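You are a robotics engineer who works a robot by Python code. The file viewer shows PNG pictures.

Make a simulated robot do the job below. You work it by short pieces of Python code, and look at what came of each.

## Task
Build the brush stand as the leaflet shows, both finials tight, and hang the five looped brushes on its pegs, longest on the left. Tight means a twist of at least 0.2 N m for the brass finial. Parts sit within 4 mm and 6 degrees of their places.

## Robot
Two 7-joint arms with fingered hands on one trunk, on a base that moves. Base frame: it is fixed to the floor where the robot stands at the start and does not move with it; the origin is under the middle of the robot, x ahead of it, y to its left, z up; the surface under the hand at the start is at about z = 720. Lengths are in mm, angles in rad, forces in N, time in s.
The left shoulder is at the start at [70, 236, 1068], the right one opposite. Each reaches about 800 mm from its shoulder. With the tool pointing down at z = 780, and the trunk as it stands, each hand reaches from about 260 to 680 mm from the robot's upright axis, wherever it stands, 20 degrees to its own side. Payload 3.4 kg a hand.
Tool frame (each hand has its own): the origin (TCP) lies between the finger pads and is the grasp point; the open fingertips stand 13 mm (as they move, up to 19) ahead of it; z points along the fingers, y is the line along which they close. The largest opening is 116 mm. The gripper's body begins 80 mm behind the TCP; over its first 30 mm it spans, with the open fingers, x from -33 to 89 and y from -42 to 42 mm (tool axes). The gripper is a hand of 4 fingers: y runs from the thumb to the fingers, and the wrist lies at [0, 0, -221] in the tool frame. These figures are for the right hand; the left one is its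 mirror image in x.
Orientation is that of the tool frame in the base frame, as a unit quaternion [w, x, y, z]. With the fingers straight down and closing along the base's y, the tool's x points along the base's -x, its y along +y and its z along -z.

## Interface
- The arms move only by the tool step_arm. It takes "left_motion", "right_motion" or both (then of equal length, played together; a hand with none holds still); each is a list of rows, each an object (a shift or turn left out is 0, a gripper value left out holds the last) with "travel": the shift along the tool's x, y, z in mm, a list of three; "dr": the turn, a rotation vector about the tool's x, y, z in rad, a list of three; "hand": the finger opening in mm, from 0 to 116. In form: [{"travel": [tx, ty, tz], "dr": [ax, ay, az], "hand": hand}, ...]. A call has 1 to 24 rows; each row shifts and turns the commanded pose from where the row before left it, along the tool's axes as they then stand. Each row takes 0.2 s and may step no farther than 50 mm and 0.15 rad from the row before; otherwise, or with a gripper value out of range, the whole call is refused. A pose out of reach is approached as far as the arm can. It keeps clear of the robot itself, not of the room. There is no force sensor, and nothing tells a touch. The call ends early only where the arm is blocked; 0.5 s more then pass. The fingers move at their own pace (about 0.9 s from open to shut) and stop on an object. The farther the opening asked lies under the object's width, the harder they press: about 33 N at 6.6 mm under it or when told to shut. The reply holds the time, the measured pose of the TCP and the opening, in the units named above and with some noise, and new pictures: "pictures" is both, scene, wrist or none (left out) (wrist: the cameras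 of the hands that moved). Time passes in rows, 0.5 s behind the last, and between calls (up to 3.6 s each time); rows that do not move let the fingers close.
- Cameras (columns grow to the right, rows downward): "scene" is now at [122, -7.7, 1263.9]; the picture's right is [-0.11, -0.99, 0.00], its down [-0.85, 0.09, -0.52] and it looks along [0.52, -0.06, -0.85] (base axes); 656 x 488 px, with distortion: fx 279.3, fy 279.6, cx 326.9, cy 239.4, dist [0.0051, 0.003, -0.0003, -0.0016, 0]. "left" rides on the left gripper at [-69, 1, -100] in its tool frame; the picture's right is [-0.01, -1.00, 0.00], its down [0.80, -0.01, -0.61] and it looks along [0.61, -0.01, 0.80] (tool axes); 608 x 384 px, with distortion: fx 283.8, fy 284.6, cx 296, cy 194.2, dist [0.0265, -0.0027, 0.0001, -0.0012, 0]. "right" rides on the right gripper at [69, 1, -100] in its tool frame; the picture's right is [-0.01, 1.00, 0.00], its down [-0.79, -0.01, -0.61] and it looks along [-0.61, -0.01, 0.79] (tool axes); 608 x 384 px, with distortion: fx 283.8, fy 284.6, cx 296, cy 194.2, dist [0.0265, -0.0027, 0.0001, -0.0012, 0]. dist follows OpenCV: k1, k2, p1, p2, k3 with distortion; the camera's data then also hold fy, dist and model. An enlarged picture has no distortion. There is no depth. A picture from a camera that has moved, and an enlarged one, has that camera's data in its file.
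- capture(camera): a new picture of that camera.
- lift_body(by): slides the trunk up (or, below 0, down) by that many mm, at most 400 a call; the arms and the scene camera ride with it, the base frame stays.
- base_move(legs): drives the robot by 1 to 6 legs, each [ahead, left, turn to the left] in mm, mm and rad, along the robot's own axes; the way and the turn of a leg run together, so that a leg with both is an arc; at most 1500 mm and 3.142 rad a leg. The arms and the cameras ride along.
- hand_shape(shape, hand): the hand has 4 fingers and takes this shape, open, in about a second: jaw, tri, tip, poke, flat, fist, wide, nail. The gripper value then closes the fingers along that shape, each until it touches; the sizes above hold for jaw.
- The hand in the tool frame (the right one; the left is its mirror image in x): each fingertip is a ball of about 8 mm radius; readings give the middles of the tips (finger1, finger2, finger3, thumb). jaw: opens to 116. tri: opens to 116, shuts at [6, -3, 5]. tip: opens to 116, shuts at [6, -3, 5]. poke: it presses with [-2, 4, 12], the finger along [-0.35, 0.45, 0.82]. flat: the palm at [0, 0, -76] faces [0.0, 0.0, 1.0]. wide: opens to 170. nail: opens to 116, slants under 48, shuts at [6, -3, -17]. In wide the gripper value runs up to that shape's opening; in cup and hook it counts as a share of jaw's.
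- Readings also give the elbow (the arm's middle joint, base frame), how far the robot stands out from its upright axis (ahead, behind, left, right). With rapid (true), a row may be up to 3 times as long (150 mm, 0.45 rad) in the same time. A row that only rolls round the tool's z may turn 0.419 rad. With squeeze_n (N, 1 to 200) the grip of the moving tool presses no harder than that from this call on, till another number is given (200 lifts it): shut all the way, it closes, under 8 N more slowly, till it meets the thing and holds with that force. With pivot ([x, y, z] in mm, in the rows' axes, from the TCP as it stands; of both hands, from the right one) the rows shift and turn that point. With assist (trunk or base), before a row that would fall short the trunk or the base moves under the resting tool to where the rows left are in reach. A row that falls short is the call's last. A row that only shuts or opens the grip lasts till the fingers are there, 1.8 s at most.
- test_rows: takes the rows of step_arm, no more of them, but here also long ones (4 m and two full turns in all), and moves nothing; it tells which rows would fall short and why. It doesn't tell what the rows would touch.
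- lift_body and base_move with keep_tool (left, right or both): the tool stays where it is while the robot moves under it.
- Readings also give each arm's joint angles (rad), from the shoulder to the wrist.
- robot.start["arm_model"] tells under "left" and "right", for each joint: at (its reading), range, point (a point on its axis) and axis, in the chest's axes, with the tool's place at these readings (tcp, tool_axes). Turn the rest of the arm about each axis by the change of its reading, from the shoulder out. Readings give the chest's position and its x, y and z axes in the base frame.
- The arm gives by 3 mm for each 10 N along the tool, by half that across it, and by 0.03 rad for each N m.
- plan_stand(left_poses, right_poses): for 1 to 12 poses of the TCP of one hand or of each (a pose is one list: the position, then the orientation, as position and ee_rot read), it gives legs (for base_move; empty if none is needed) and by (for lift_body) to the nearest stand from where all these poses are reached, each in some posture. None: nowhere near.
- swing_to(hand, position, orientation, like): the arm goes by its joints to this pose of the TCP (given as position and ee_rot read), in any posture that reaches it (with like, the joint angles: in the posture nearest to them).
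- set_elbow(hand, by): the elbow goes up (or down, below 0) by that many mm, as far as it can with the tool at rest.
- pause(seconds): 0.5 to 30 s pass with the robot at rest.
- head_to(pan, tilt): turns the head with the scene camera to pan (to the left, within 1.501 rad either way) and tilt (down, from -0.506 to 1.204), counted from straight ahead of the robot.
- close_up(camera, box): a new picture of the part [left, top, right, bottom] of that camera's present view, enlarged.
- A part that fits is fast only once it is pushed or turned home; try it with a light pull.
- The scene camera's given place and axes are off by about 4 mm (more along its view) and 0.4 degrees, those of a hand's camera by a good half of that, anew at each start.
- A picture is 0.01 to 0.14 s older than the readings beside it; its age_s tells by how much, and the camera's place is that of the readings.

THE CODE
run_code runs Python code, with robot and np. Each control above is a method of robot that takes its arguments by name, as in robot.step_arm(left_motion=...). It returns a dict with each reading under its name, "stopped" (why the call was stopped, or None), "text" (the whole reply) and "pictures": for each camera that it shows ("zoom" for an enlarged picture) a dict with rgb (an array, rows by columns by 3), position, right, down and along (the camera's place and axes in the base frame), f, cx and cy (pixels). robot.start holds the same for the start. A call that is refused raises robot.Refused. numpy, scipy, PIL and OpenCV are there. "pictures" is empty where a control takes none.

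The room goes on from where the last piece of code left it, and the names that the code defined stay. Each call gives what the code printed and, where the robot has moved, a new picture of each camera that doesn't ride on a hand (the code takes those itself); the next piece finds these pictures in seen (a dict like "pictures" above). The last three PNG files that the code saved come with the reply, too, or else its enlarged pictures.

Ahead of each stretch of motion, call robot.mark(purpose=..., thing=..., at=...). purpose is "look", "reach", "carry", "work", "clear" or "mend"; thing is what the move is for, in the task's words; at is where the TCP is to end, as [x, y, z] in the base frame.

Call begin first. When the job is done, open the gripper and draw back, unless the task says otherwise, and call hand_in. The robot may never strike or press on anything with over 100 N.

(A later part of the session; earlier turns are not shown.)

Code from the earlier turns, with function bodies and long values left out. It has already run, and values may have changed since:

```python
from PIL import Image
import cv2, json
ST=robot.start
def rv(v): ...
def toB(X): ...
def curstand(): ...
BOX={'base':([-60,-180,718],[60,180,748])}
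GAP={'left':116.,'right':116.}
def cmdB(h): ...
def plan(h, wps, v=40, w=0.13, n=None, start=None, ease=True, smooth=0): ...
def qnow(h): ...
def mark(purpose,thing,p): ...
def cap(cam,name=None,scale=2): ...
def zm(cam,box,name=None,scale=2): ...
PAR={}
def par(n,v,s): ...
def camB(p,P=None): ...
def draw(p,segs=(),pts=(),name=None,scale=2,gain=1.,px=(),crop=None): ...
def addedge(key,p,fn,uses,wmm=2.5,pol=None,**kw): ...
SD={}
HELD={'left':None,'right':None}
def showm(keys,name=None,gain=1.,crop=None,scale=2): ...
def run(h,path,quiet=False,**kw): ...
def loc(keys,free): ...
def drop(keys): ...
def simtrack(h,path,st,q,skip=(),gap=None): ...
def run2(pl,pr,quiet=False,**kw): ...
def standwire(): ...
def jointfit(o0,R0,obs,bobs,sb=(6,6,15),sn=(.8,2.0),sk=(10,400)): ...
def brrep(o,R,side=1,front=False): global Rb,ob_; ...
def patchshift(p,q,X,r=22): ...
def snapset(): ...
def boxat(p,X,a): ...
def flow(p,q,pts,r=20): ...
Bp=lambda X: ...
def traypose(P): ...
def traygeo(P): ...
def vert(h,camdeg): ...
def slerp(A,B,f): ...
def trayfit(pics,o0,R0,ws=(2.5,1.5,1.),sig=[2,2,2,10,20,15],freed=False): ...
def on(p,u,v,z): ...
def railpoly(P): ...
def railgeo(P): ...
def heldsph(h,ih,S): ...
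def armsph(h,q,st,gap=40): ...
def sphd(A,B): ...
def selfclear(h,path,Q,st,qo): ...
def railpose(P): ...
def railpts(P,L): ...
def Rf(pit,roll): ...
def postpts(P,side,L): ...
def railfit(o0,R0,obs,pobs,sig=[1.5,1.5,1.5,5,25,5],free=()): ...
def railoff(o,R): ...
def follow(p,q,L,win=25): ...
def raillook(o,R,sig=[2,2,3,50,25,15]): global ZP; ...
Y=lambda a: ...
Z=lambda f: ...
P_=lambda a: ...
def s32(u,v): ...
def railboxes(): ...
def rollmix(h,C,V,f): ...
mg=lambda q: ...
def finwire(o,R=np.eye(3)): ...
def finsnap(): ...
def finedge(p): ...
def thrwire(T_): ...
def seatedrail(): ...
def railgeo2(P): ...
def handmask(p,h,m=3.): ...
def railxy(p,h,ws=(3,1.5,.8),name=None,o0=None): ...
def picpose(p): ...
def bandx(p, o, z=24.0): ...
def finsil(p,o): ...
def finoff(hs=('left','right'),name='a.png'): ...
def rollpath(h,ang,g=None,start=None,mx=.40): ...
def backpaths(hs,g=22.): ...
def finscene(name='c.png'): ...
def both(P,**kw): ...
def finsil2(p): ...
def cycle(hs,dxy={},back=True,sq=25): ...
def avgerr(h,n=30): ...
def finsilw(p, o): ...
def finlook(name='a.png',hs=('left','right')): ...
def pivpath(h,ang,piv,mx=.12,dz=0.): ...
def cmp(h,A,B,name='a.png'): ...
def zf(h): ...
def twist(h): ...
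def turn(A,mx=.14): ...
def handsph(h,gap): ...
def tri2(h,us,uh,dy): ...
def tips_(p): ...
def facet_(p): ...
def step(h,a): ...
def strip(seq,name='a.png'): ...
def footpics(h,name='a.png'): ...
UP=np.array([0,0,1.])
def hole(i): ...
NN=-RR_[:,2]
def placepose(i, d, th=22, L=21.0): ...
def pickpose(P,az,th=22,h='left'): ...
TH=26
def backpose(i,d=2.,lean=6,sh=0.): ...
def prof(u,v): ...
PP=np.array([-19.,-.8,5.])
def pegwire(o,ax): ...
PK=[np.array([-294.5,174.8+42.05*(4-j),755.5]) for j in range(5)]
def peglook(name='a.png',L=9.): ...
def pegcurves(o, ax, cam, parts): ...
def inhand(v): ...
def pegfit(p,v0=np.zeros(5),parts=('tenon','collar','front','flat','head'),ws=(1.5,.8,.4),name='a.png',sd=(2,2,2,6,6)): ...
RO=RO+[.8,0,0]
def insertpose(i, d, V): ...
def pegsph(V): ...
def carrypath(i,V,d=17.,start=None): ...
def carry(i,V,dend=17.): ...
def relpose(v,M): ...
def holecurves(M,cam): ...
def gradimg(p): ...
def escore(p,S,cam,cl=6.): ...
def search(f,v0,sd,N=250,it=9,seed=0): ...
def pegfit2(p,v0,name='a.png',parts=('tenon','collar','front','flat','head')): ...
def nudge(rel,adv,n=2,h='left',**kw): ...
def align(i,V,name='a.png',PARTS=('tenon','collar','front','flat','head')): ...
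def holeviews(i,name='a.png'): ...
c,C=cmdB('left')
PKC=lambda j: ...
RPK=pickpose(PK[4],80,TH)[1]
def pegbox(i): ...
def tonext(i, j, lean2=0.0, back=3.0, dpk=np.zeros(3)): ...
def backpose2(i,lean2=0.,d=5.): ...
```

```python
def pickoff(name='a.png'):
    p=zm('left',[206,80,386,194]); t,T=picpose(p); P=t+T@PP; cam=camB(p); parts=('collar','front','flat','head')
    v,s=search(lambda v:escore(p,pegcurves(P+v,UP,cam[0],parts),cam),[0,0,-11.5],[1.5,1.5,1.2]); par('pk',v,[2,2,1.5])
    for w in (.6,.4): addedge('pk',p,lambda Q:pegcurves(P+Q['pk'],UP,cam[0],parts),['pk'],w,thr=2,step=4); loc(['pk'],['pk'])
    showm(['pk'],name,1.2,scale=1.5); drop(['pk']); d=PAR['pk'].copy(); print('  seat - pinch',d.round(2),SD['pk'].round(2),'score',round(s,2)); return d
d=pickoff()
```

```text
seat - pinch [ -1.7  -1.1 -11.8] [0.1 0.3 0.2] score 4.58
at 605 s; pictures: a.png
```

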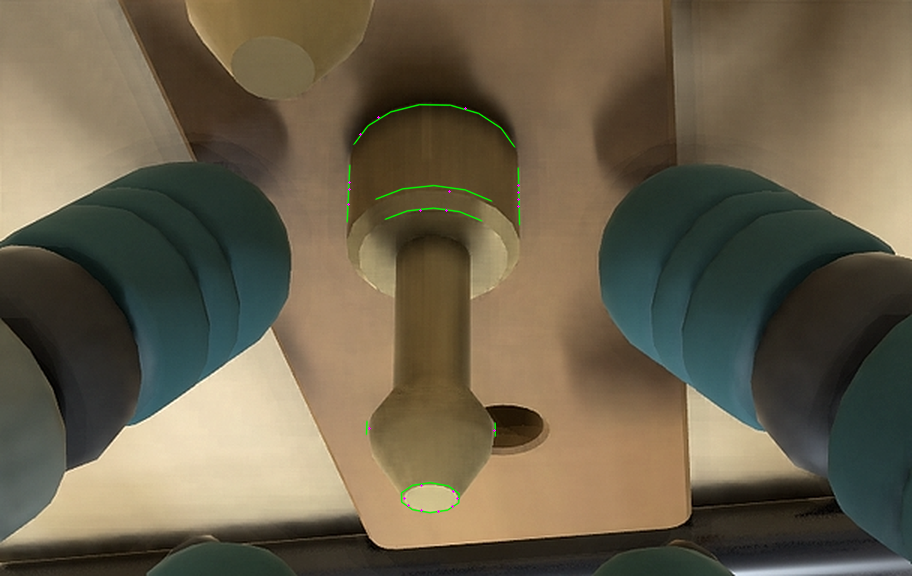

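```python
def pinchw(): f=ST['left_fingertips']; return round((f[0][1]-f[3][1])/2,1)
def takepeg(d,i):
    c,C=cmdB('left'); c=c+[d[0],d[1]+.4,min(0,d[2]+11.3)]; run('left',[[c,C,20.],[c,C,0.],[c,C,0.]],squeeze_n=6,quiet=True); w=pinchw(); print('half width',w); pa=zm('left',[211,52,381,180])
    if w>7.2:
        mark('carry','peg',placepose(i,0,TH,17)[0]); run('left',[[c+[0,0,z],C,0.] for z in (5,13,23,34,42)]); print('half width',pinchw())
    pz=zm('left',[211,52,381,180]); V,im=pegfit2(pz,np.array([1.,-.7,1.5,1,-1.]),None); Image.fromarray(np.hstack([draw(pa,scale=1.5,gain=1.2),cv2.resize(im,None,fx=.75,fy=.75)])).save('a.png'); return V
V=takepeg(d,3)
```

```text
half width 12.4
left t 608.2 at [-297.1  200.   803.6] err [3.2 0.7 0.9] rot err mrad [ 1.3 -2.  -2.2] gap 0.0 q [0.79, 1.11, -1.97, 1.85, 1.22, -0.39, -2.57] elb [-361.  466. 1243.] chest z 1353.0
half width 6.5
code331:7: RuntimeWarning: invalid value encountered in sqrt
  k=r/np.linalg.norm(w-ax*(w@ax)); return [(o+ax*z0+r*(k*u+s*np.sqrt(1-k*k)*v),o+ax*z1+r*(k*u+s*np.sqrt(1-k*k)*v)) for s in (-1,1)]
code336:8: RuntimeWarning: invalid value encountered in cast
  u=np.round(a+f*d).astype(int); ok=(u[:,0]>=0)&(u[:,0]<gx.shape[1])&(u[:,1]>=0)&(u[:,1]<gx.shape[0]); u=u[ok]
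  coarse [  3.8  -1.9   0.7  29.9 -11.4] 3.43
  peg in hand [  3.4  -1.9  -0.9  29.6 -11. ] sd [0.2 0.2 0.4 0.7 1.1] n 11 res 0.36
at 608 s; pictures: scene, a.png
```

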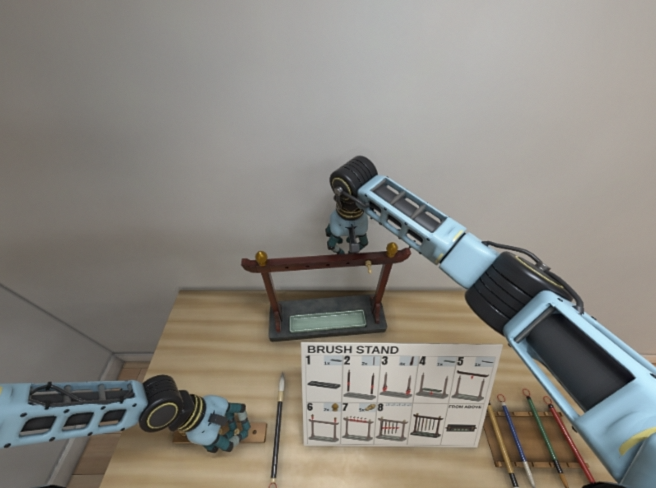

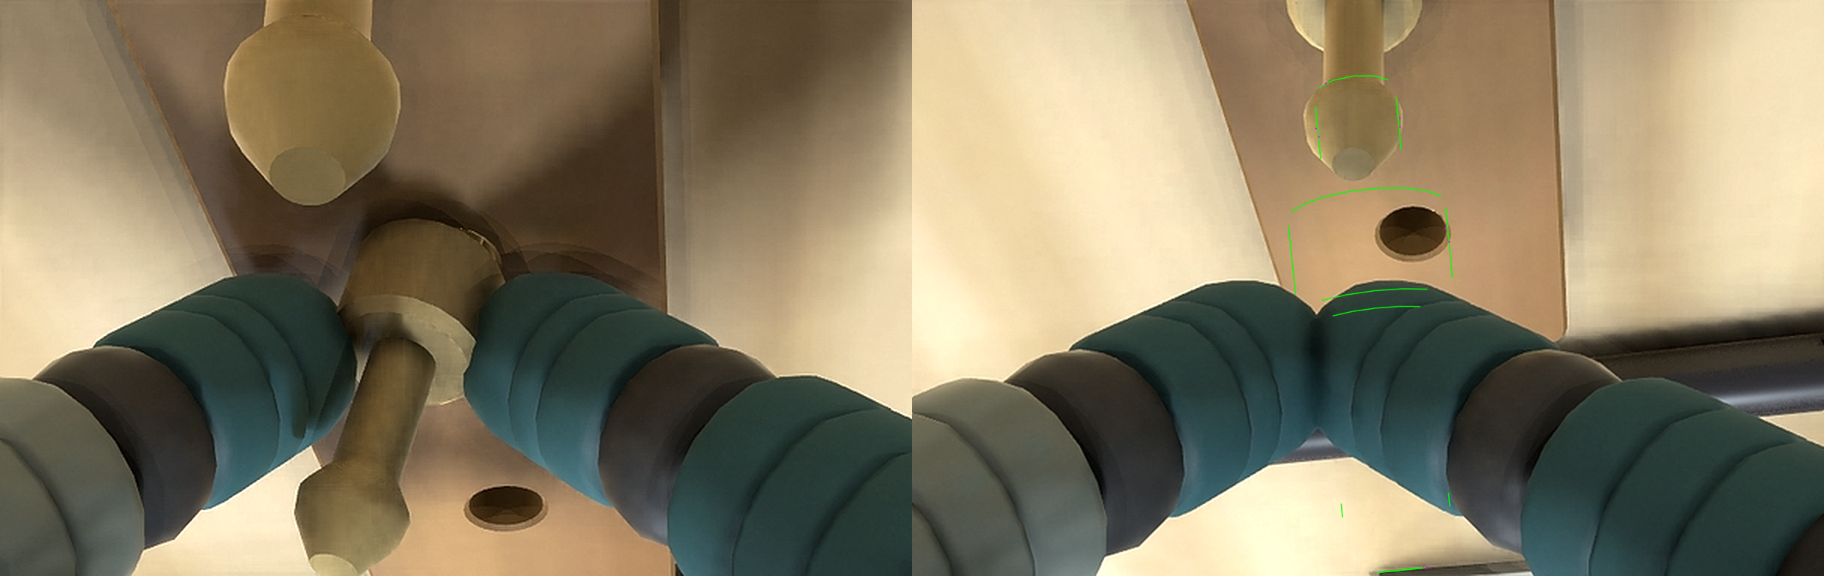

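```python
ps=cap('scene','a.png',2); pl=cap('left','b.png',2); pz=zm('scene',[130,370,310,488],'c.png',2)
```

```text
at 608 s; pictures: a.png, b.png, c.png
```

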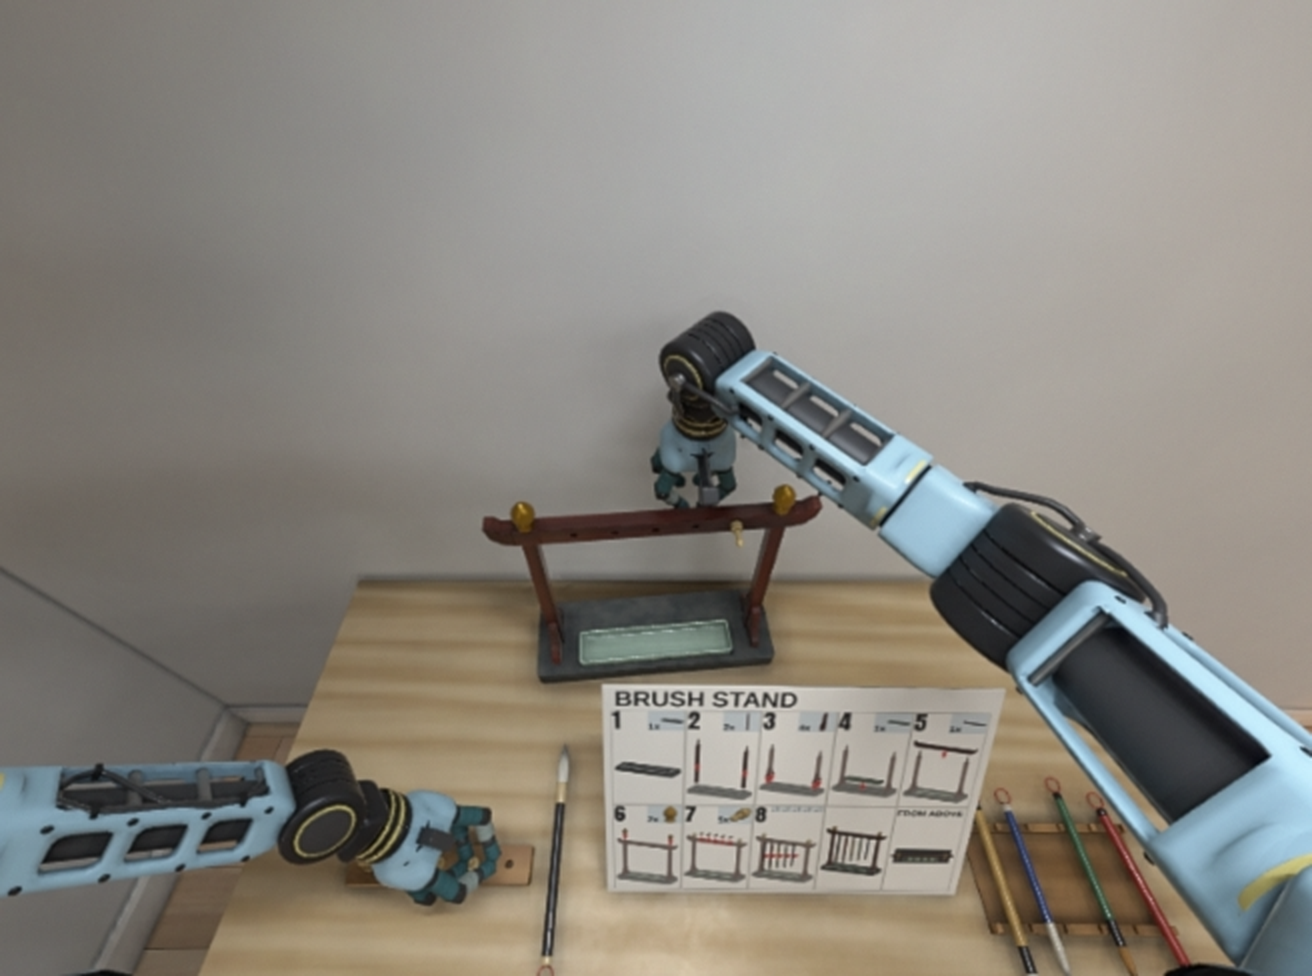

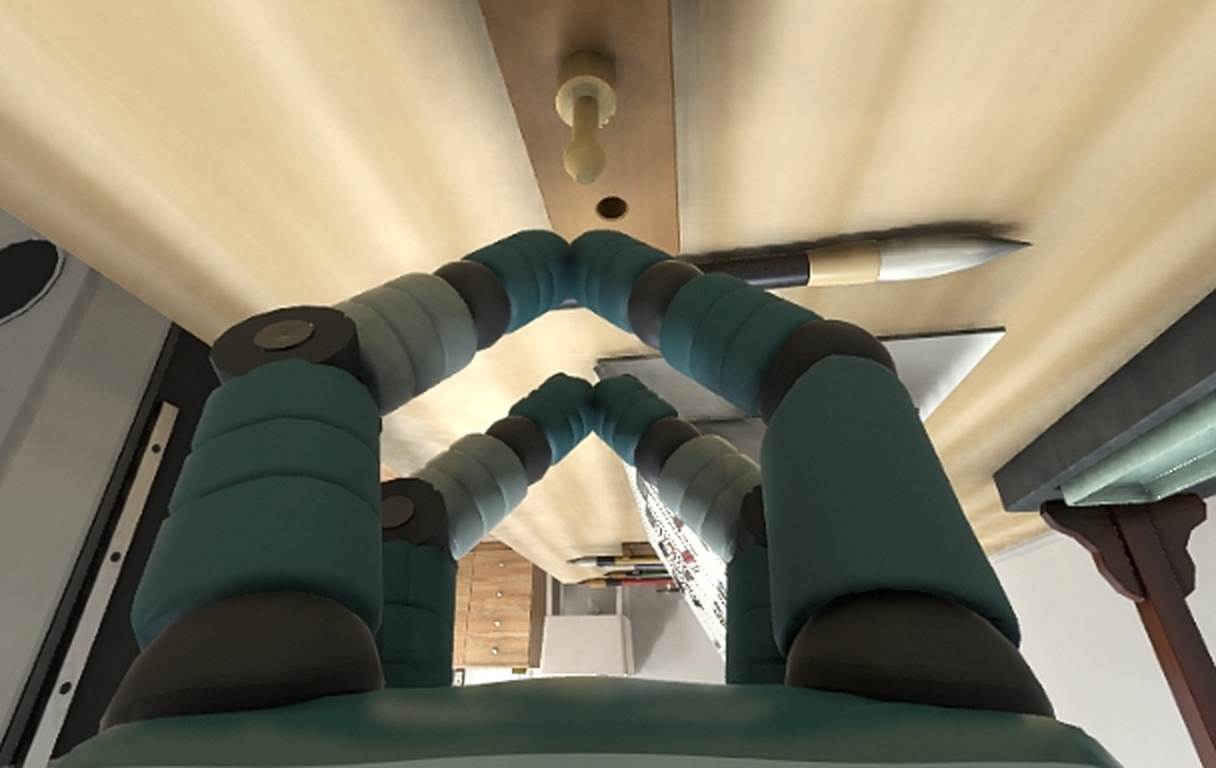

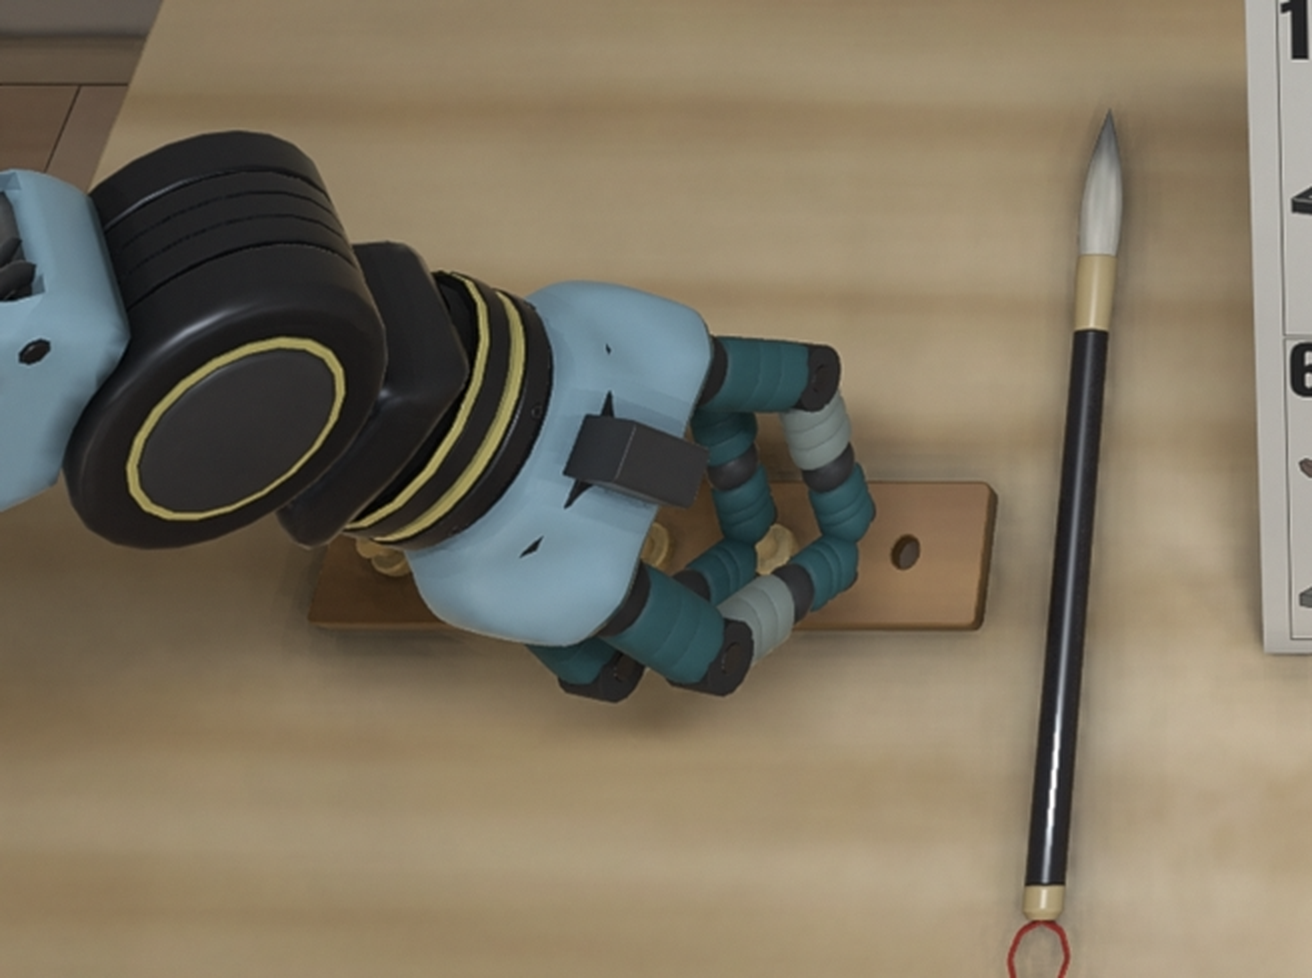

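```python
c,C=cmdB('left'); c=c+[0,0,-32.5]; mark('mend','second peg',c); run('left',[[c+[0,0,29],C,22.],[c+[0,0,15],C,22.],[c+[0,0,5],C,22.],[c,C,22.]])
def pickoff(name='a.png',L=21.):
    p=zm('left',[206,62,386,176]); t,T=picpose(p); P=t+T@PP; cam=camB(p); parts=('collar','front','flat','head')
    v,s=search(lambda v:escore(p,pegcurves(P+v,UP,cam[0],parts),cam),[0,0,-L],[1.5,1.5,1.2]); par('pk',v,[2,2,1.5])
    for w in (.6,.4): addedge('pk',p,lambda Q:pegcurves(P+Q['pk'],UP,cam[0],parts),['pk'],w,thr=2,step=4); loc(['pk'],['pk'])
    showm(['pk'],name,1.2,scale=1.5); drop(['pk']); d=PAR['pk'].copy(); print('  seat - pinch',d.round(2),SD['pk'].round(2),'score',round(s,2)); return d
d=pickoff()
```

```text
left t 609.5 at [-297.2  201.5  771.5] err [3.  2.3 1.3] rot err mrad [-2.9  0.3 -1.1] gap 21.2 q [0.75, 1.02, -1.99, 1.71, 1.32, -0.32, -2.66] elb [-350.  455. 1226.] chest z 1353.0
  seat - pinch [ -0.2  -0.1 -22. ] [0.1 0.3 0.2] score 4.82
at 610 s; pictures: scene, a.png
```

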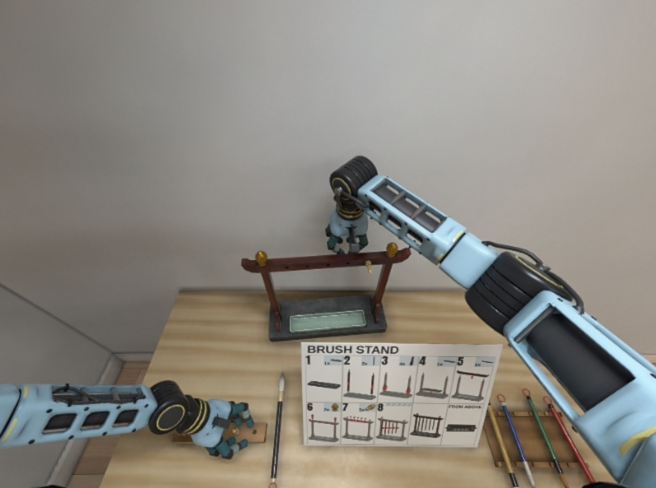

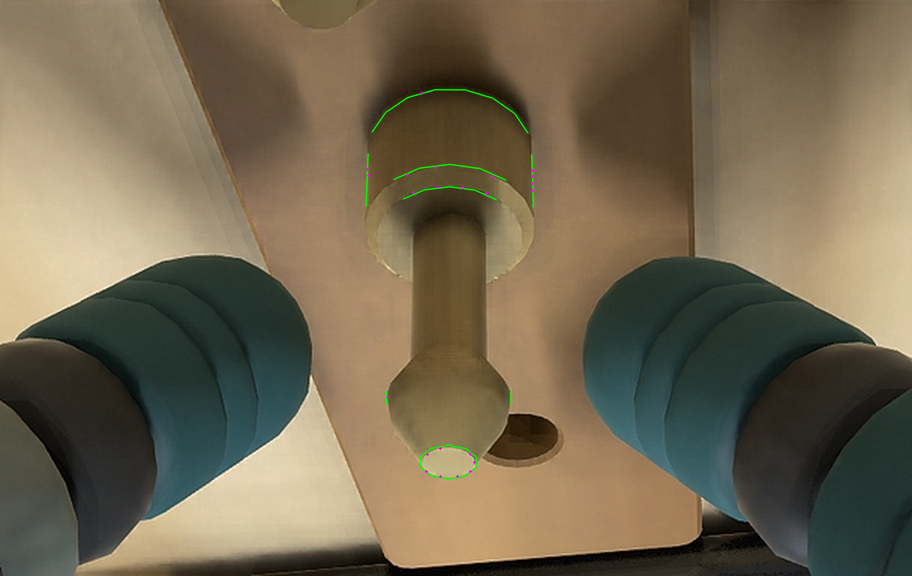

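```python
mark('reach','second peg',cmdB('left')[0]); c,C=cmdB('left'); c=c+[-.1,.5,-1.]; run('left',[[c,C,12.],[c,C,3.],[c,C,3.]],squeeze_n=6); print(ST['left_fingertips'])
pz=zm('left',[211,52,381,180]); V,im=pegfit2(pz,np.array([1.,-.7,3.5,0,0.]),'a.png',('collar','front','flat','head'))
```

```text
left t 611.0 at [-297.7  202.5  770.2] err [2.7 2.7 1. ] rot err mrad [-2.9  0.3 -1.1] gap 5.5 q [0.75, 1.02, -1.99, 1.7, 1.32, -0.32, -2.66] elb [-349.  452. 1224.] chest z 1353.0
[[-19.4, 8.3, 3.6], [18.2, 6.9, 2.9], [19.2, -6.7, 3.1], [-19.0, -9.1, 4.2]]
  coarse [-1.2  0.5  4.4  1.5  1.4] 5.05
  peg in hand [-1.6  0.5  3.6  1.   0.5] sd [0.3 0.1 0.7 0.7 0.2] n 27 res 0.21
at 611 s; pictures: scene, a.png
```

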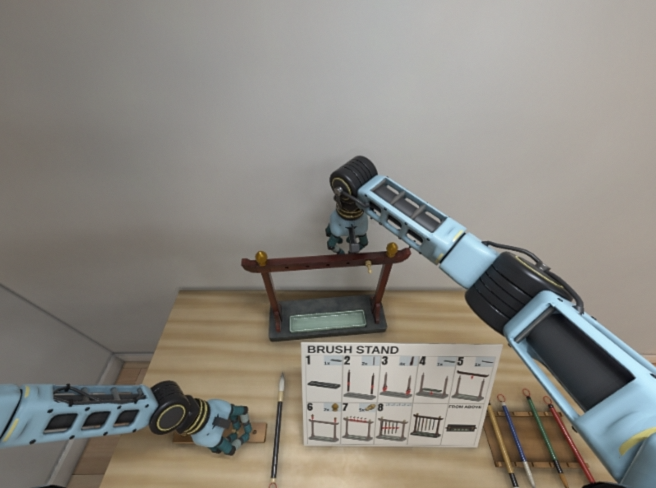

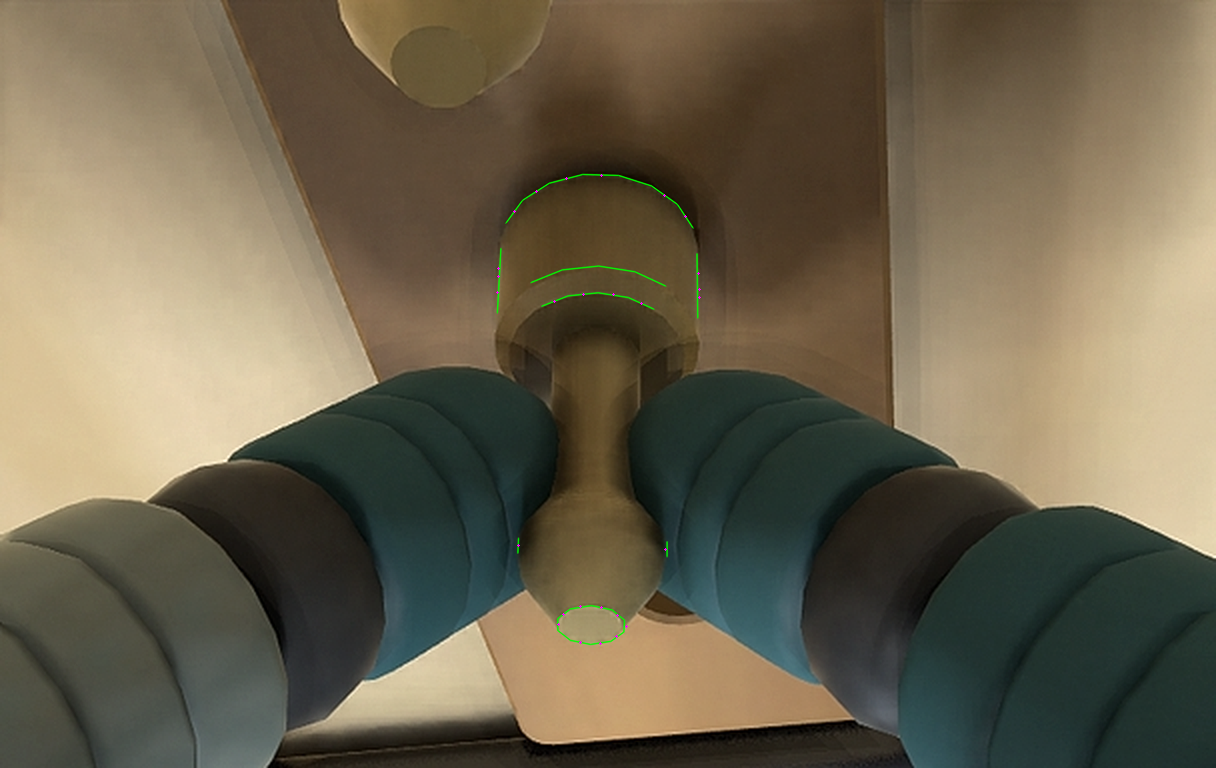

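```python
E80=np.array([np.cos(np.radians(80)),np.sin(np.radians(80)),0]); c,C=cmdB('left'); c2=c+E80*1.9+[-.5,0,-.5]; run('left',[[c,C,11.],[c2,C,11.],[c2,C,11.],[c2,C,3.],[c2,C,3.]]); print(ST['left_fingertips'])
def ecc(V): a=np.radians(TH+V[3]); return round(V[0]*np.cos(a)+V[2]*np.sin(a),2),round(17-V[0]*np.sin(a)+V[2]*np.cos(a),1)
pz=zm('left',[211,52,381,180]); V,im=pegfit2(pz,np.array([0.,-.2,3.5,0,0.]),'a.png',('collar','front','flat','head')); print(ecc(V))
```

```text
left t 613.7 at [-298.4  204.7  769. ] err [2.1 3.1 0.3] rot err mrad [-2.9  0.3 -1.1] gap 3.5 q [0.75, 1.02, -1.99, 1.7, 1.34, -0.32, -2.68] elb [-349.  452. 1224.] chest z 1353.0
[[-19.4, 8.3, 3.6], [18.2, 6.9, 2.9], [18.9, -5.2, 3.5], [-19.0, -9.1, 4.2]]
  coarse [1.1 0.6 3.9 0.5 1.1] 4.99
  peg in hand [1.1 0.6 3.8 0.6 1.3] sd [0.3 0.1 0.8 0.8 0.3] n 21 res 0.13
(np.float64(2.64), np.float64(19.9))
at 614 s; pictures: scene, a.png
```

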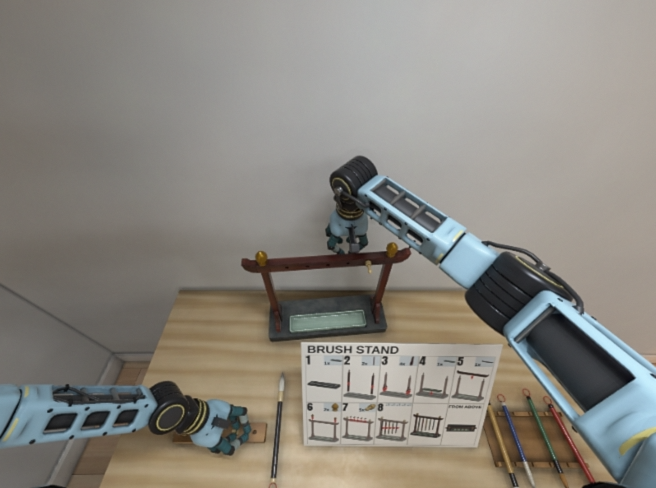

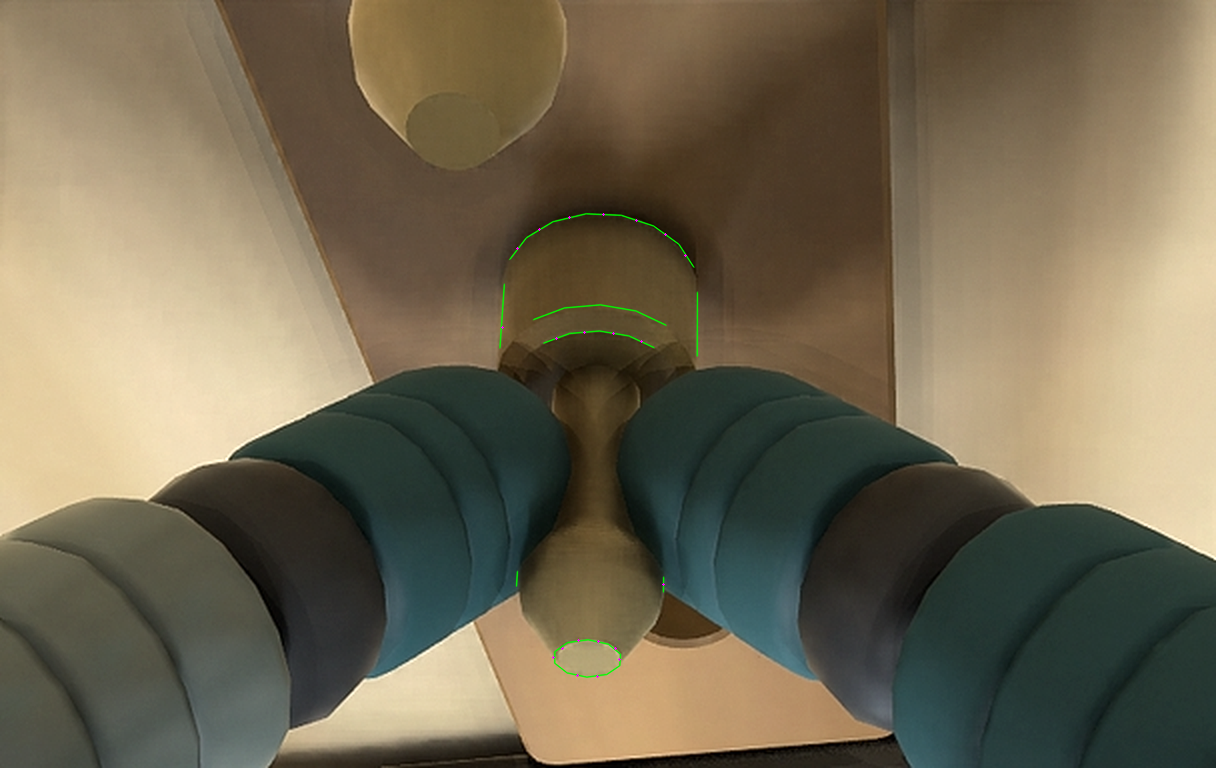

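```python
def liftpeg(i,V):
    mark('carry','peg',placepose(i,0,TH,20)[0]); c,C=cmdB('left'); run('left',[[c+[0,0,z],C,GAP['left']] for z in (5,13,23,34,42)]); print('half width',pinchw())
    pz=zm('left',[211,52,381,180]); V,im=pegfit2(pz,V,'a.png'); print(ecc(V)); return V
V=liftpeg(3,V)
```

```text
left t 615.3 at [-298.2  202.7  810.8] err [2.4 1.1 0.1] rot err mrad [ 0.1 -0.5 -2.5] gap 2.1 q [0.8, 1.14, -1.96, 1.88, 1.23, -0.4, -2.57] elb [-362.  471. 1248.] chest z 1353.0
half width 10.1
  coarse [ 1.2  0.5  4.6  1.3 -0.7] 5.79
  peg in hand [ 1.2  0.5  4.8  1.  -1. ] sd [0.2 0.1 0.5 0.4 0.2] n 33 res 0.35
(np.float64(3.26), np.float64(20.8))
at 615 s; pictures: scene, a.png
```

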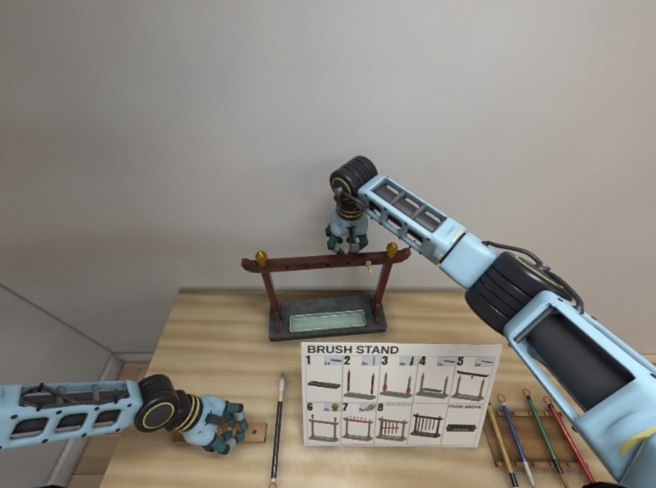

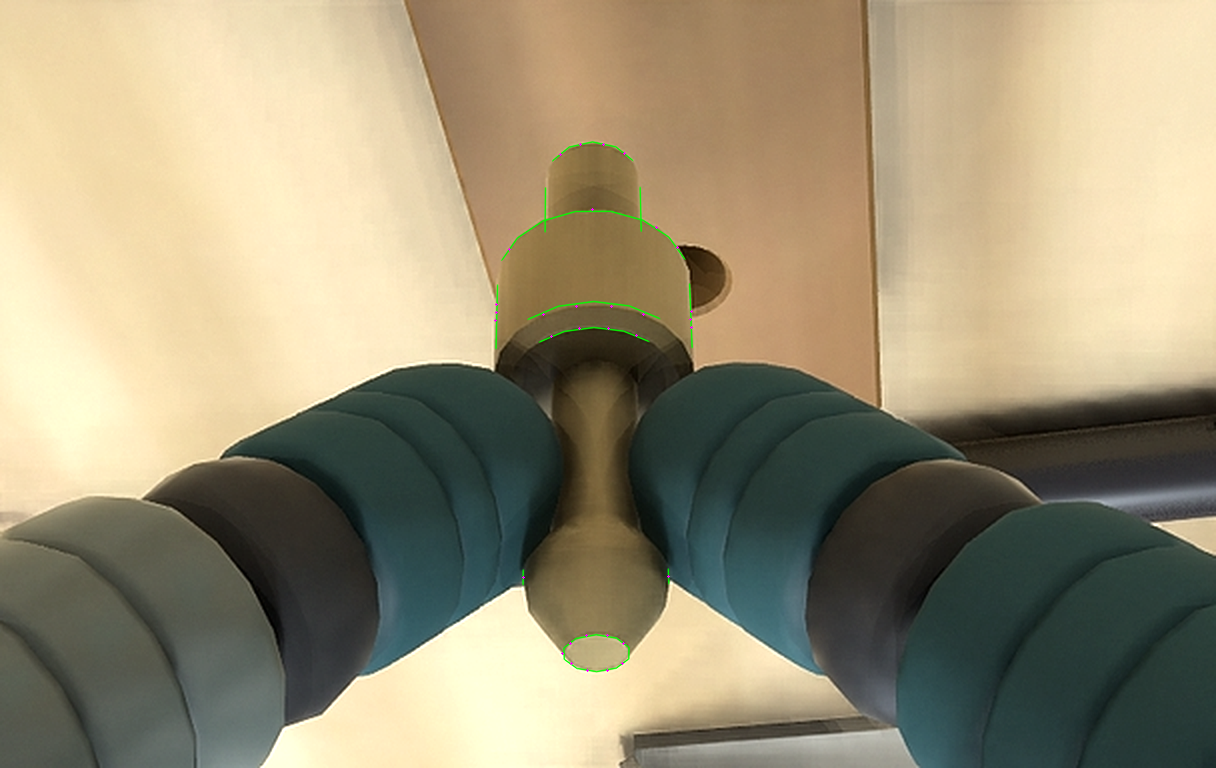

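```python
RO=RO+[-.6,1.6,.7]; BIAS=np.array([-2.4,-1.,1.5])
def carry(i,V,dend=14.5):
    path=carrypath(i,V,dend+12)+[list(insertpose(i,dend+k,V))+[0.] for k in (4.,0.)]
    for k,r_ in enumerate(path): r_[0]=r_[0]+BIAS*min(1,(k+1)/8); r_[2]=GAP['left']
    HELD['left']=pegsph(V); ok,mj,w,Q=simtrack('left',path,curstand(),qnow('left'),gap=6); sc=selfclear('left',path,Q,curstand(),qnow('right')); print(len(path),ok,mj,w,sc)
    assert ok and w.get('leaf',(99,))[0]>12 and sc['hand-other']>10 and all(v[0]>4 for k,v in w.items() if k.startswith('peg')); run('left',path)
carry(3,V); REL,V=align(3,V); print(ecc(V))
```

```text
22 True 0.04 {'leaf': (24, 'hand', 19), 'rail2': (1, 'held', 21), 'peg4': (21, 'hand', 21)} {'trunk': 135, 'own': 170, 'other': 45, 'hand-other': 35}
left t 620.9 at [ -45.7  -55.8 1017.7] err [ 3.1  0.  -1. ] rot err mrad [ 2.3 -1.9 -2.4] gap 2.7 q [1.11, 0.02, -1.93, 1.64, 0.02, -1.68, -2.74] elb [-214.  216. 1222.] chest z 1353.5
  coarse [ 1.4  1.1  4.8 -3.3  0.6] 5.53
  peg in hand [ 1.2  1.1  4.8 -3.2  0.6] sd [0.3 0.1 0.7 0.5 0.2] n 28 res 0.2
  tip right/up/gap, pitch(head up), yaw(head right) [ 0.2 -2.   5.1  4.2 -1.6] sd [0.1 0.2 0.1 0.4 0.2] hl [ 0.5 -0.6  0.7] hr [1.3 0.1 0.6] tips [[-18.6, 9.9, 5.8], [-18.8, -9.9, 5.0]]
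(np.float64(2.93), np.float64(20.9))
at 621 s; pictures: scene, a.png
```

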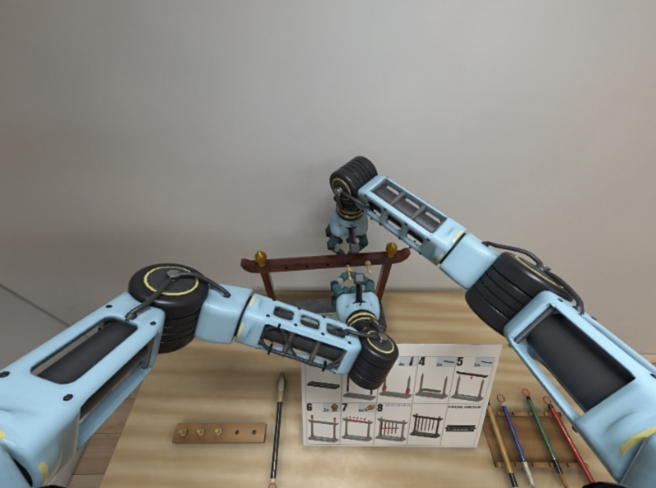

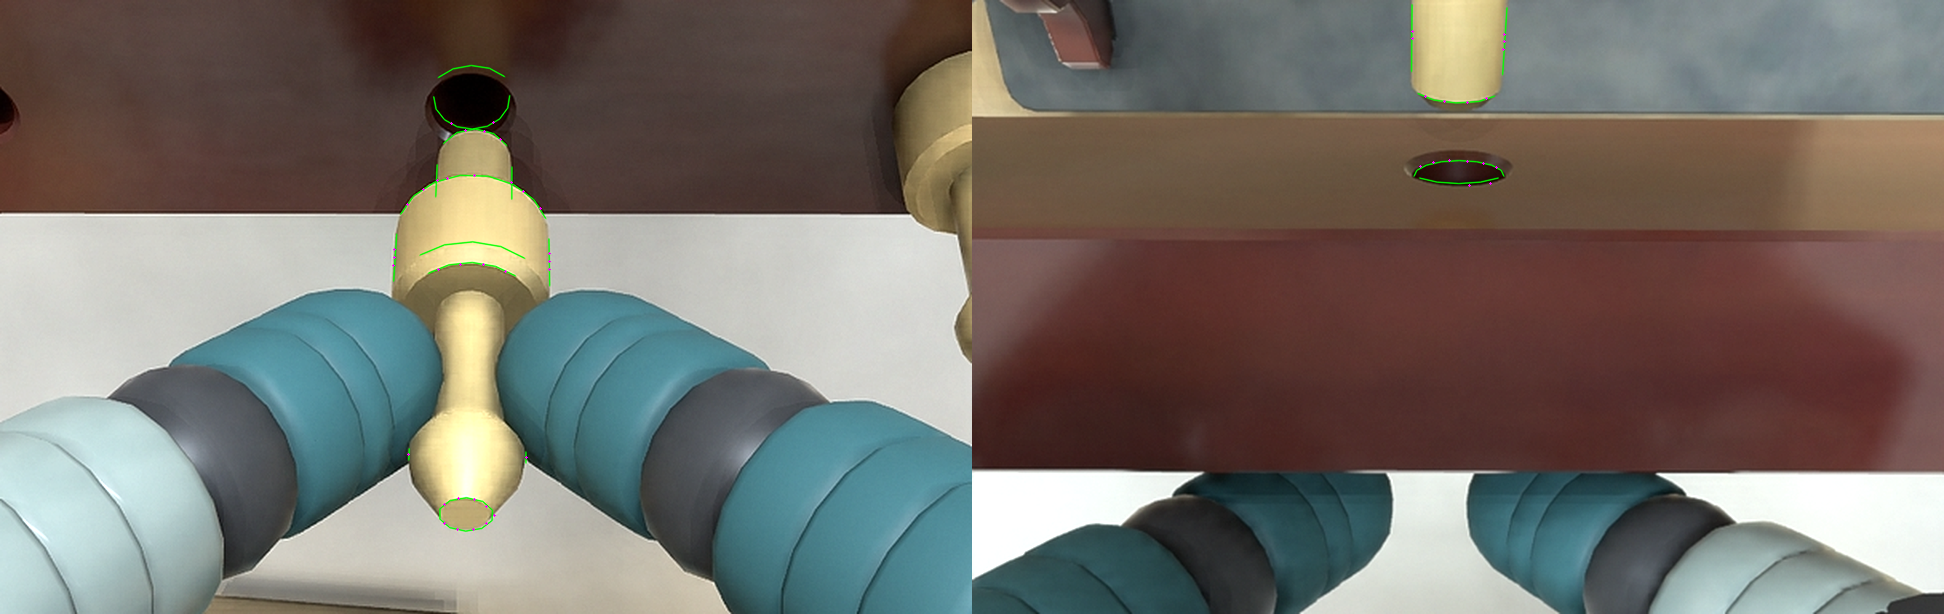

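```python
nudge([.2,-1.7],3.); REL,V=align(3,V); print(ecc(V))
```

```text
left t 621.9 at [ -41.9  -54.8 1019.9] err [ 4.   0.6 -0.5] rot err mrad [ 2.3  1.5 -2.2] gap 2.7 q [1.12, 0.03, -1.93, 1.64, 0.03, -1.67, -2.75] elb [-211.  214. 1223.] chest z 1353.5
  coarse [ 1.5  1.1  5.  -3.1  0.7] 5.57
  peg in hand [ 1.2  1.1  5.  -3.1  0.6] sd [0.2 0.1 0.6 0.4 0.2] n 31 res 0.19
  tip right/up/gap, pitch(head up), yaw(head right) [ 0.1  2.   2.5  4.1 -1.6] sd [0.2 0.2 0.1 0.4 0.1] hl [ 0.4  0.5 -0.2] hr [1.5 0.4 1. ] tips [[-18.6, 9.9, 5.8], [-18.8, -9.9, 5.0]]
(np.float64(3.08), np.float64(21.1))
at 622 s; pictures: scene, a.png
```

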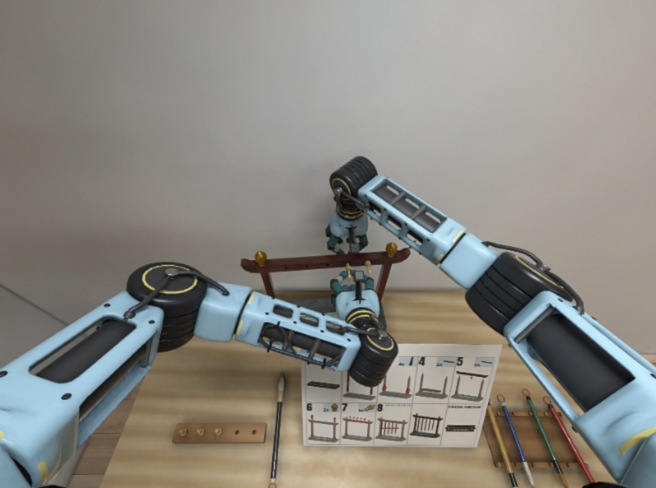

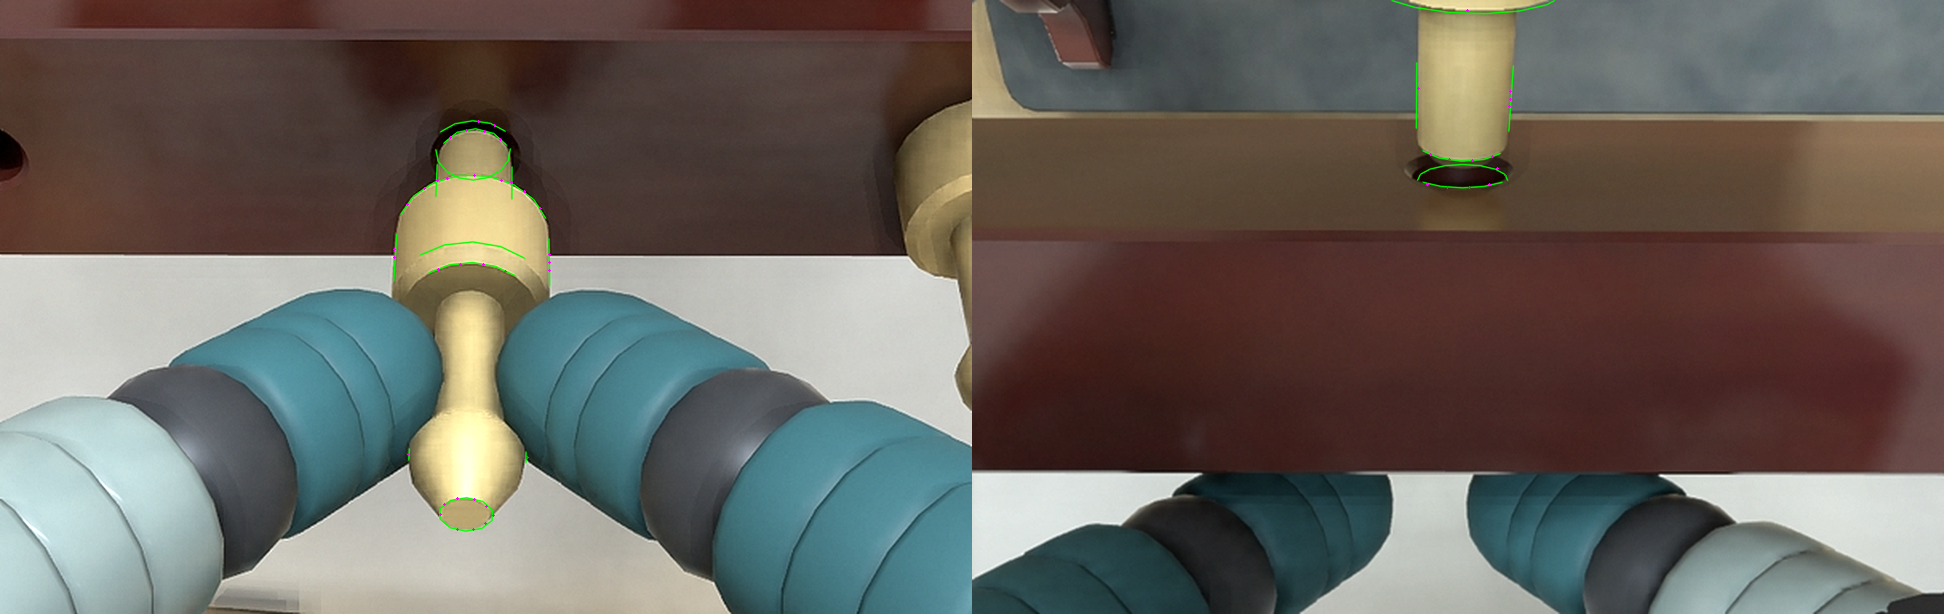

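```python
c,C=cmdB('left'); d=-UP*2.3; run('left',[[c+d,C,3.],[c+d+NN*2,C,3.],[c+d+NN*5.5,C,3.]]); pl,pr=holeviews(3)
```

```text
left t 622.9 at [ -37.7  -54.3 1018.7] err [2.7 0.5 0.6] rot err mrad [ 1.7  2.6 -5.1] gap 2.7 q [1.12, 0.03, -1.93, 1.62, 0.03, -1.66, -2.75] elb [-211.  213. 1226.] chest z 1353.5
[[-18.6, 9.9, 5.8], [-18.8, -9.9, 5.0]]
at 623 s; pictures: scene, a.png
```

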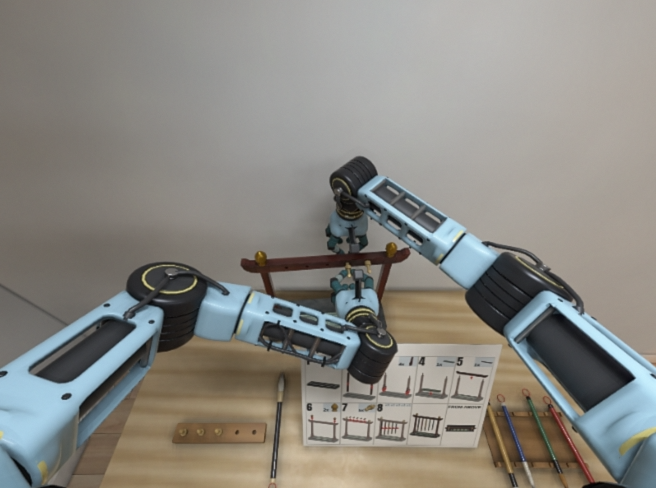

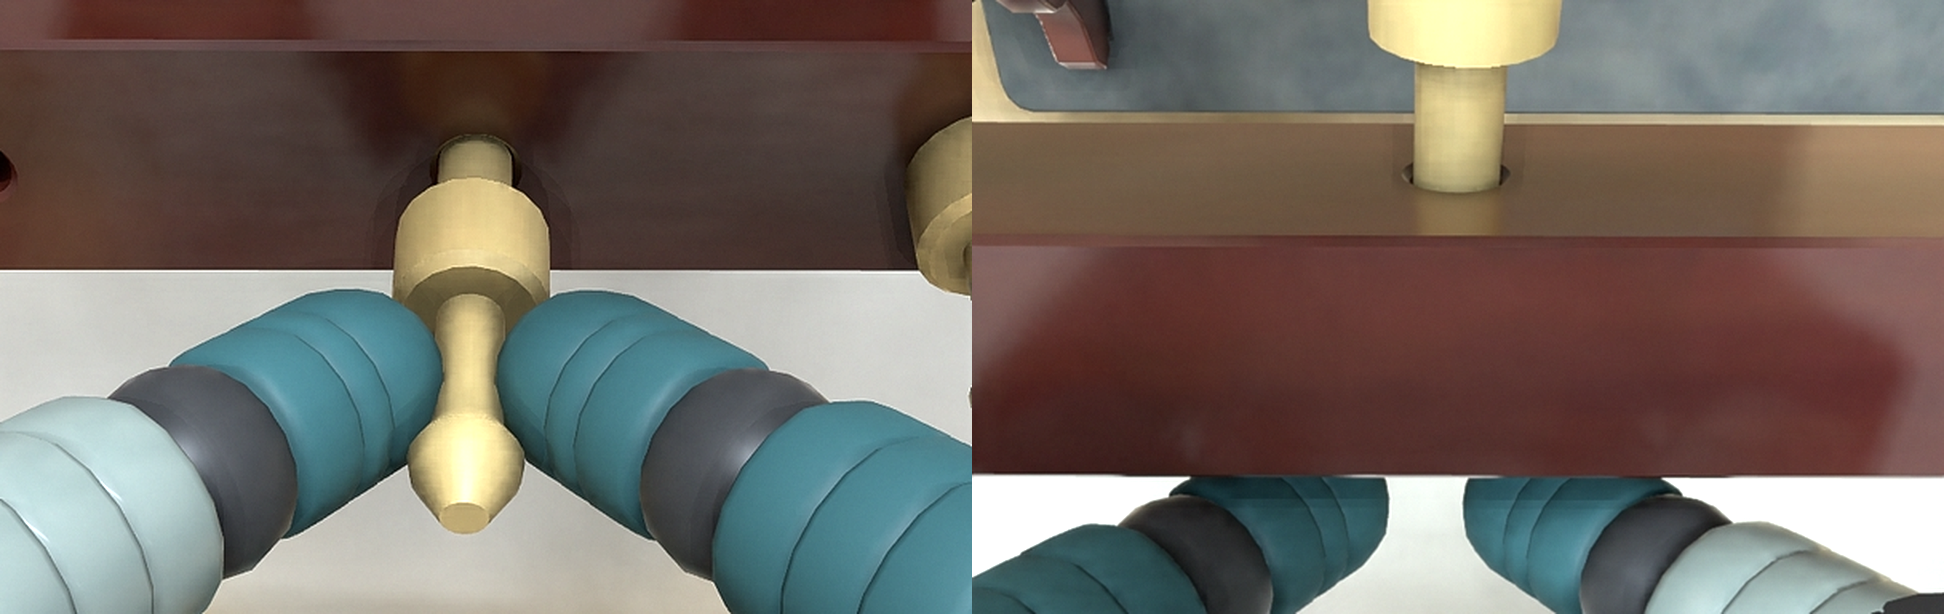

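```python
mark('work','second peg',insertpose(3,0,V)[0]); c,C=cmdB('left'); run('left',[[c+NN*k-UP*z,C,3.] for k,z in ((2,1.),(6,2.),(10,2.4),(13,2.4))]); pl,pr=holeviews(3)
```

```text
left t 624.3 at [ -27.1  -54.6 1016.9] err [ 0.3 -1.   1.2] rot err mrad [ 2.2 -3.  -2.2] gap 3.3 q [1.12, 0.03, -1.92, 1.58, 0.03, -1.62, -2.75] elb [-210.  212. 1226.] chest z 1353.5
[[-18.6, 9.9, 5.8], [-18.8, -9.9, 5.0]]
at 624 s; pictures: scene, a.png
```

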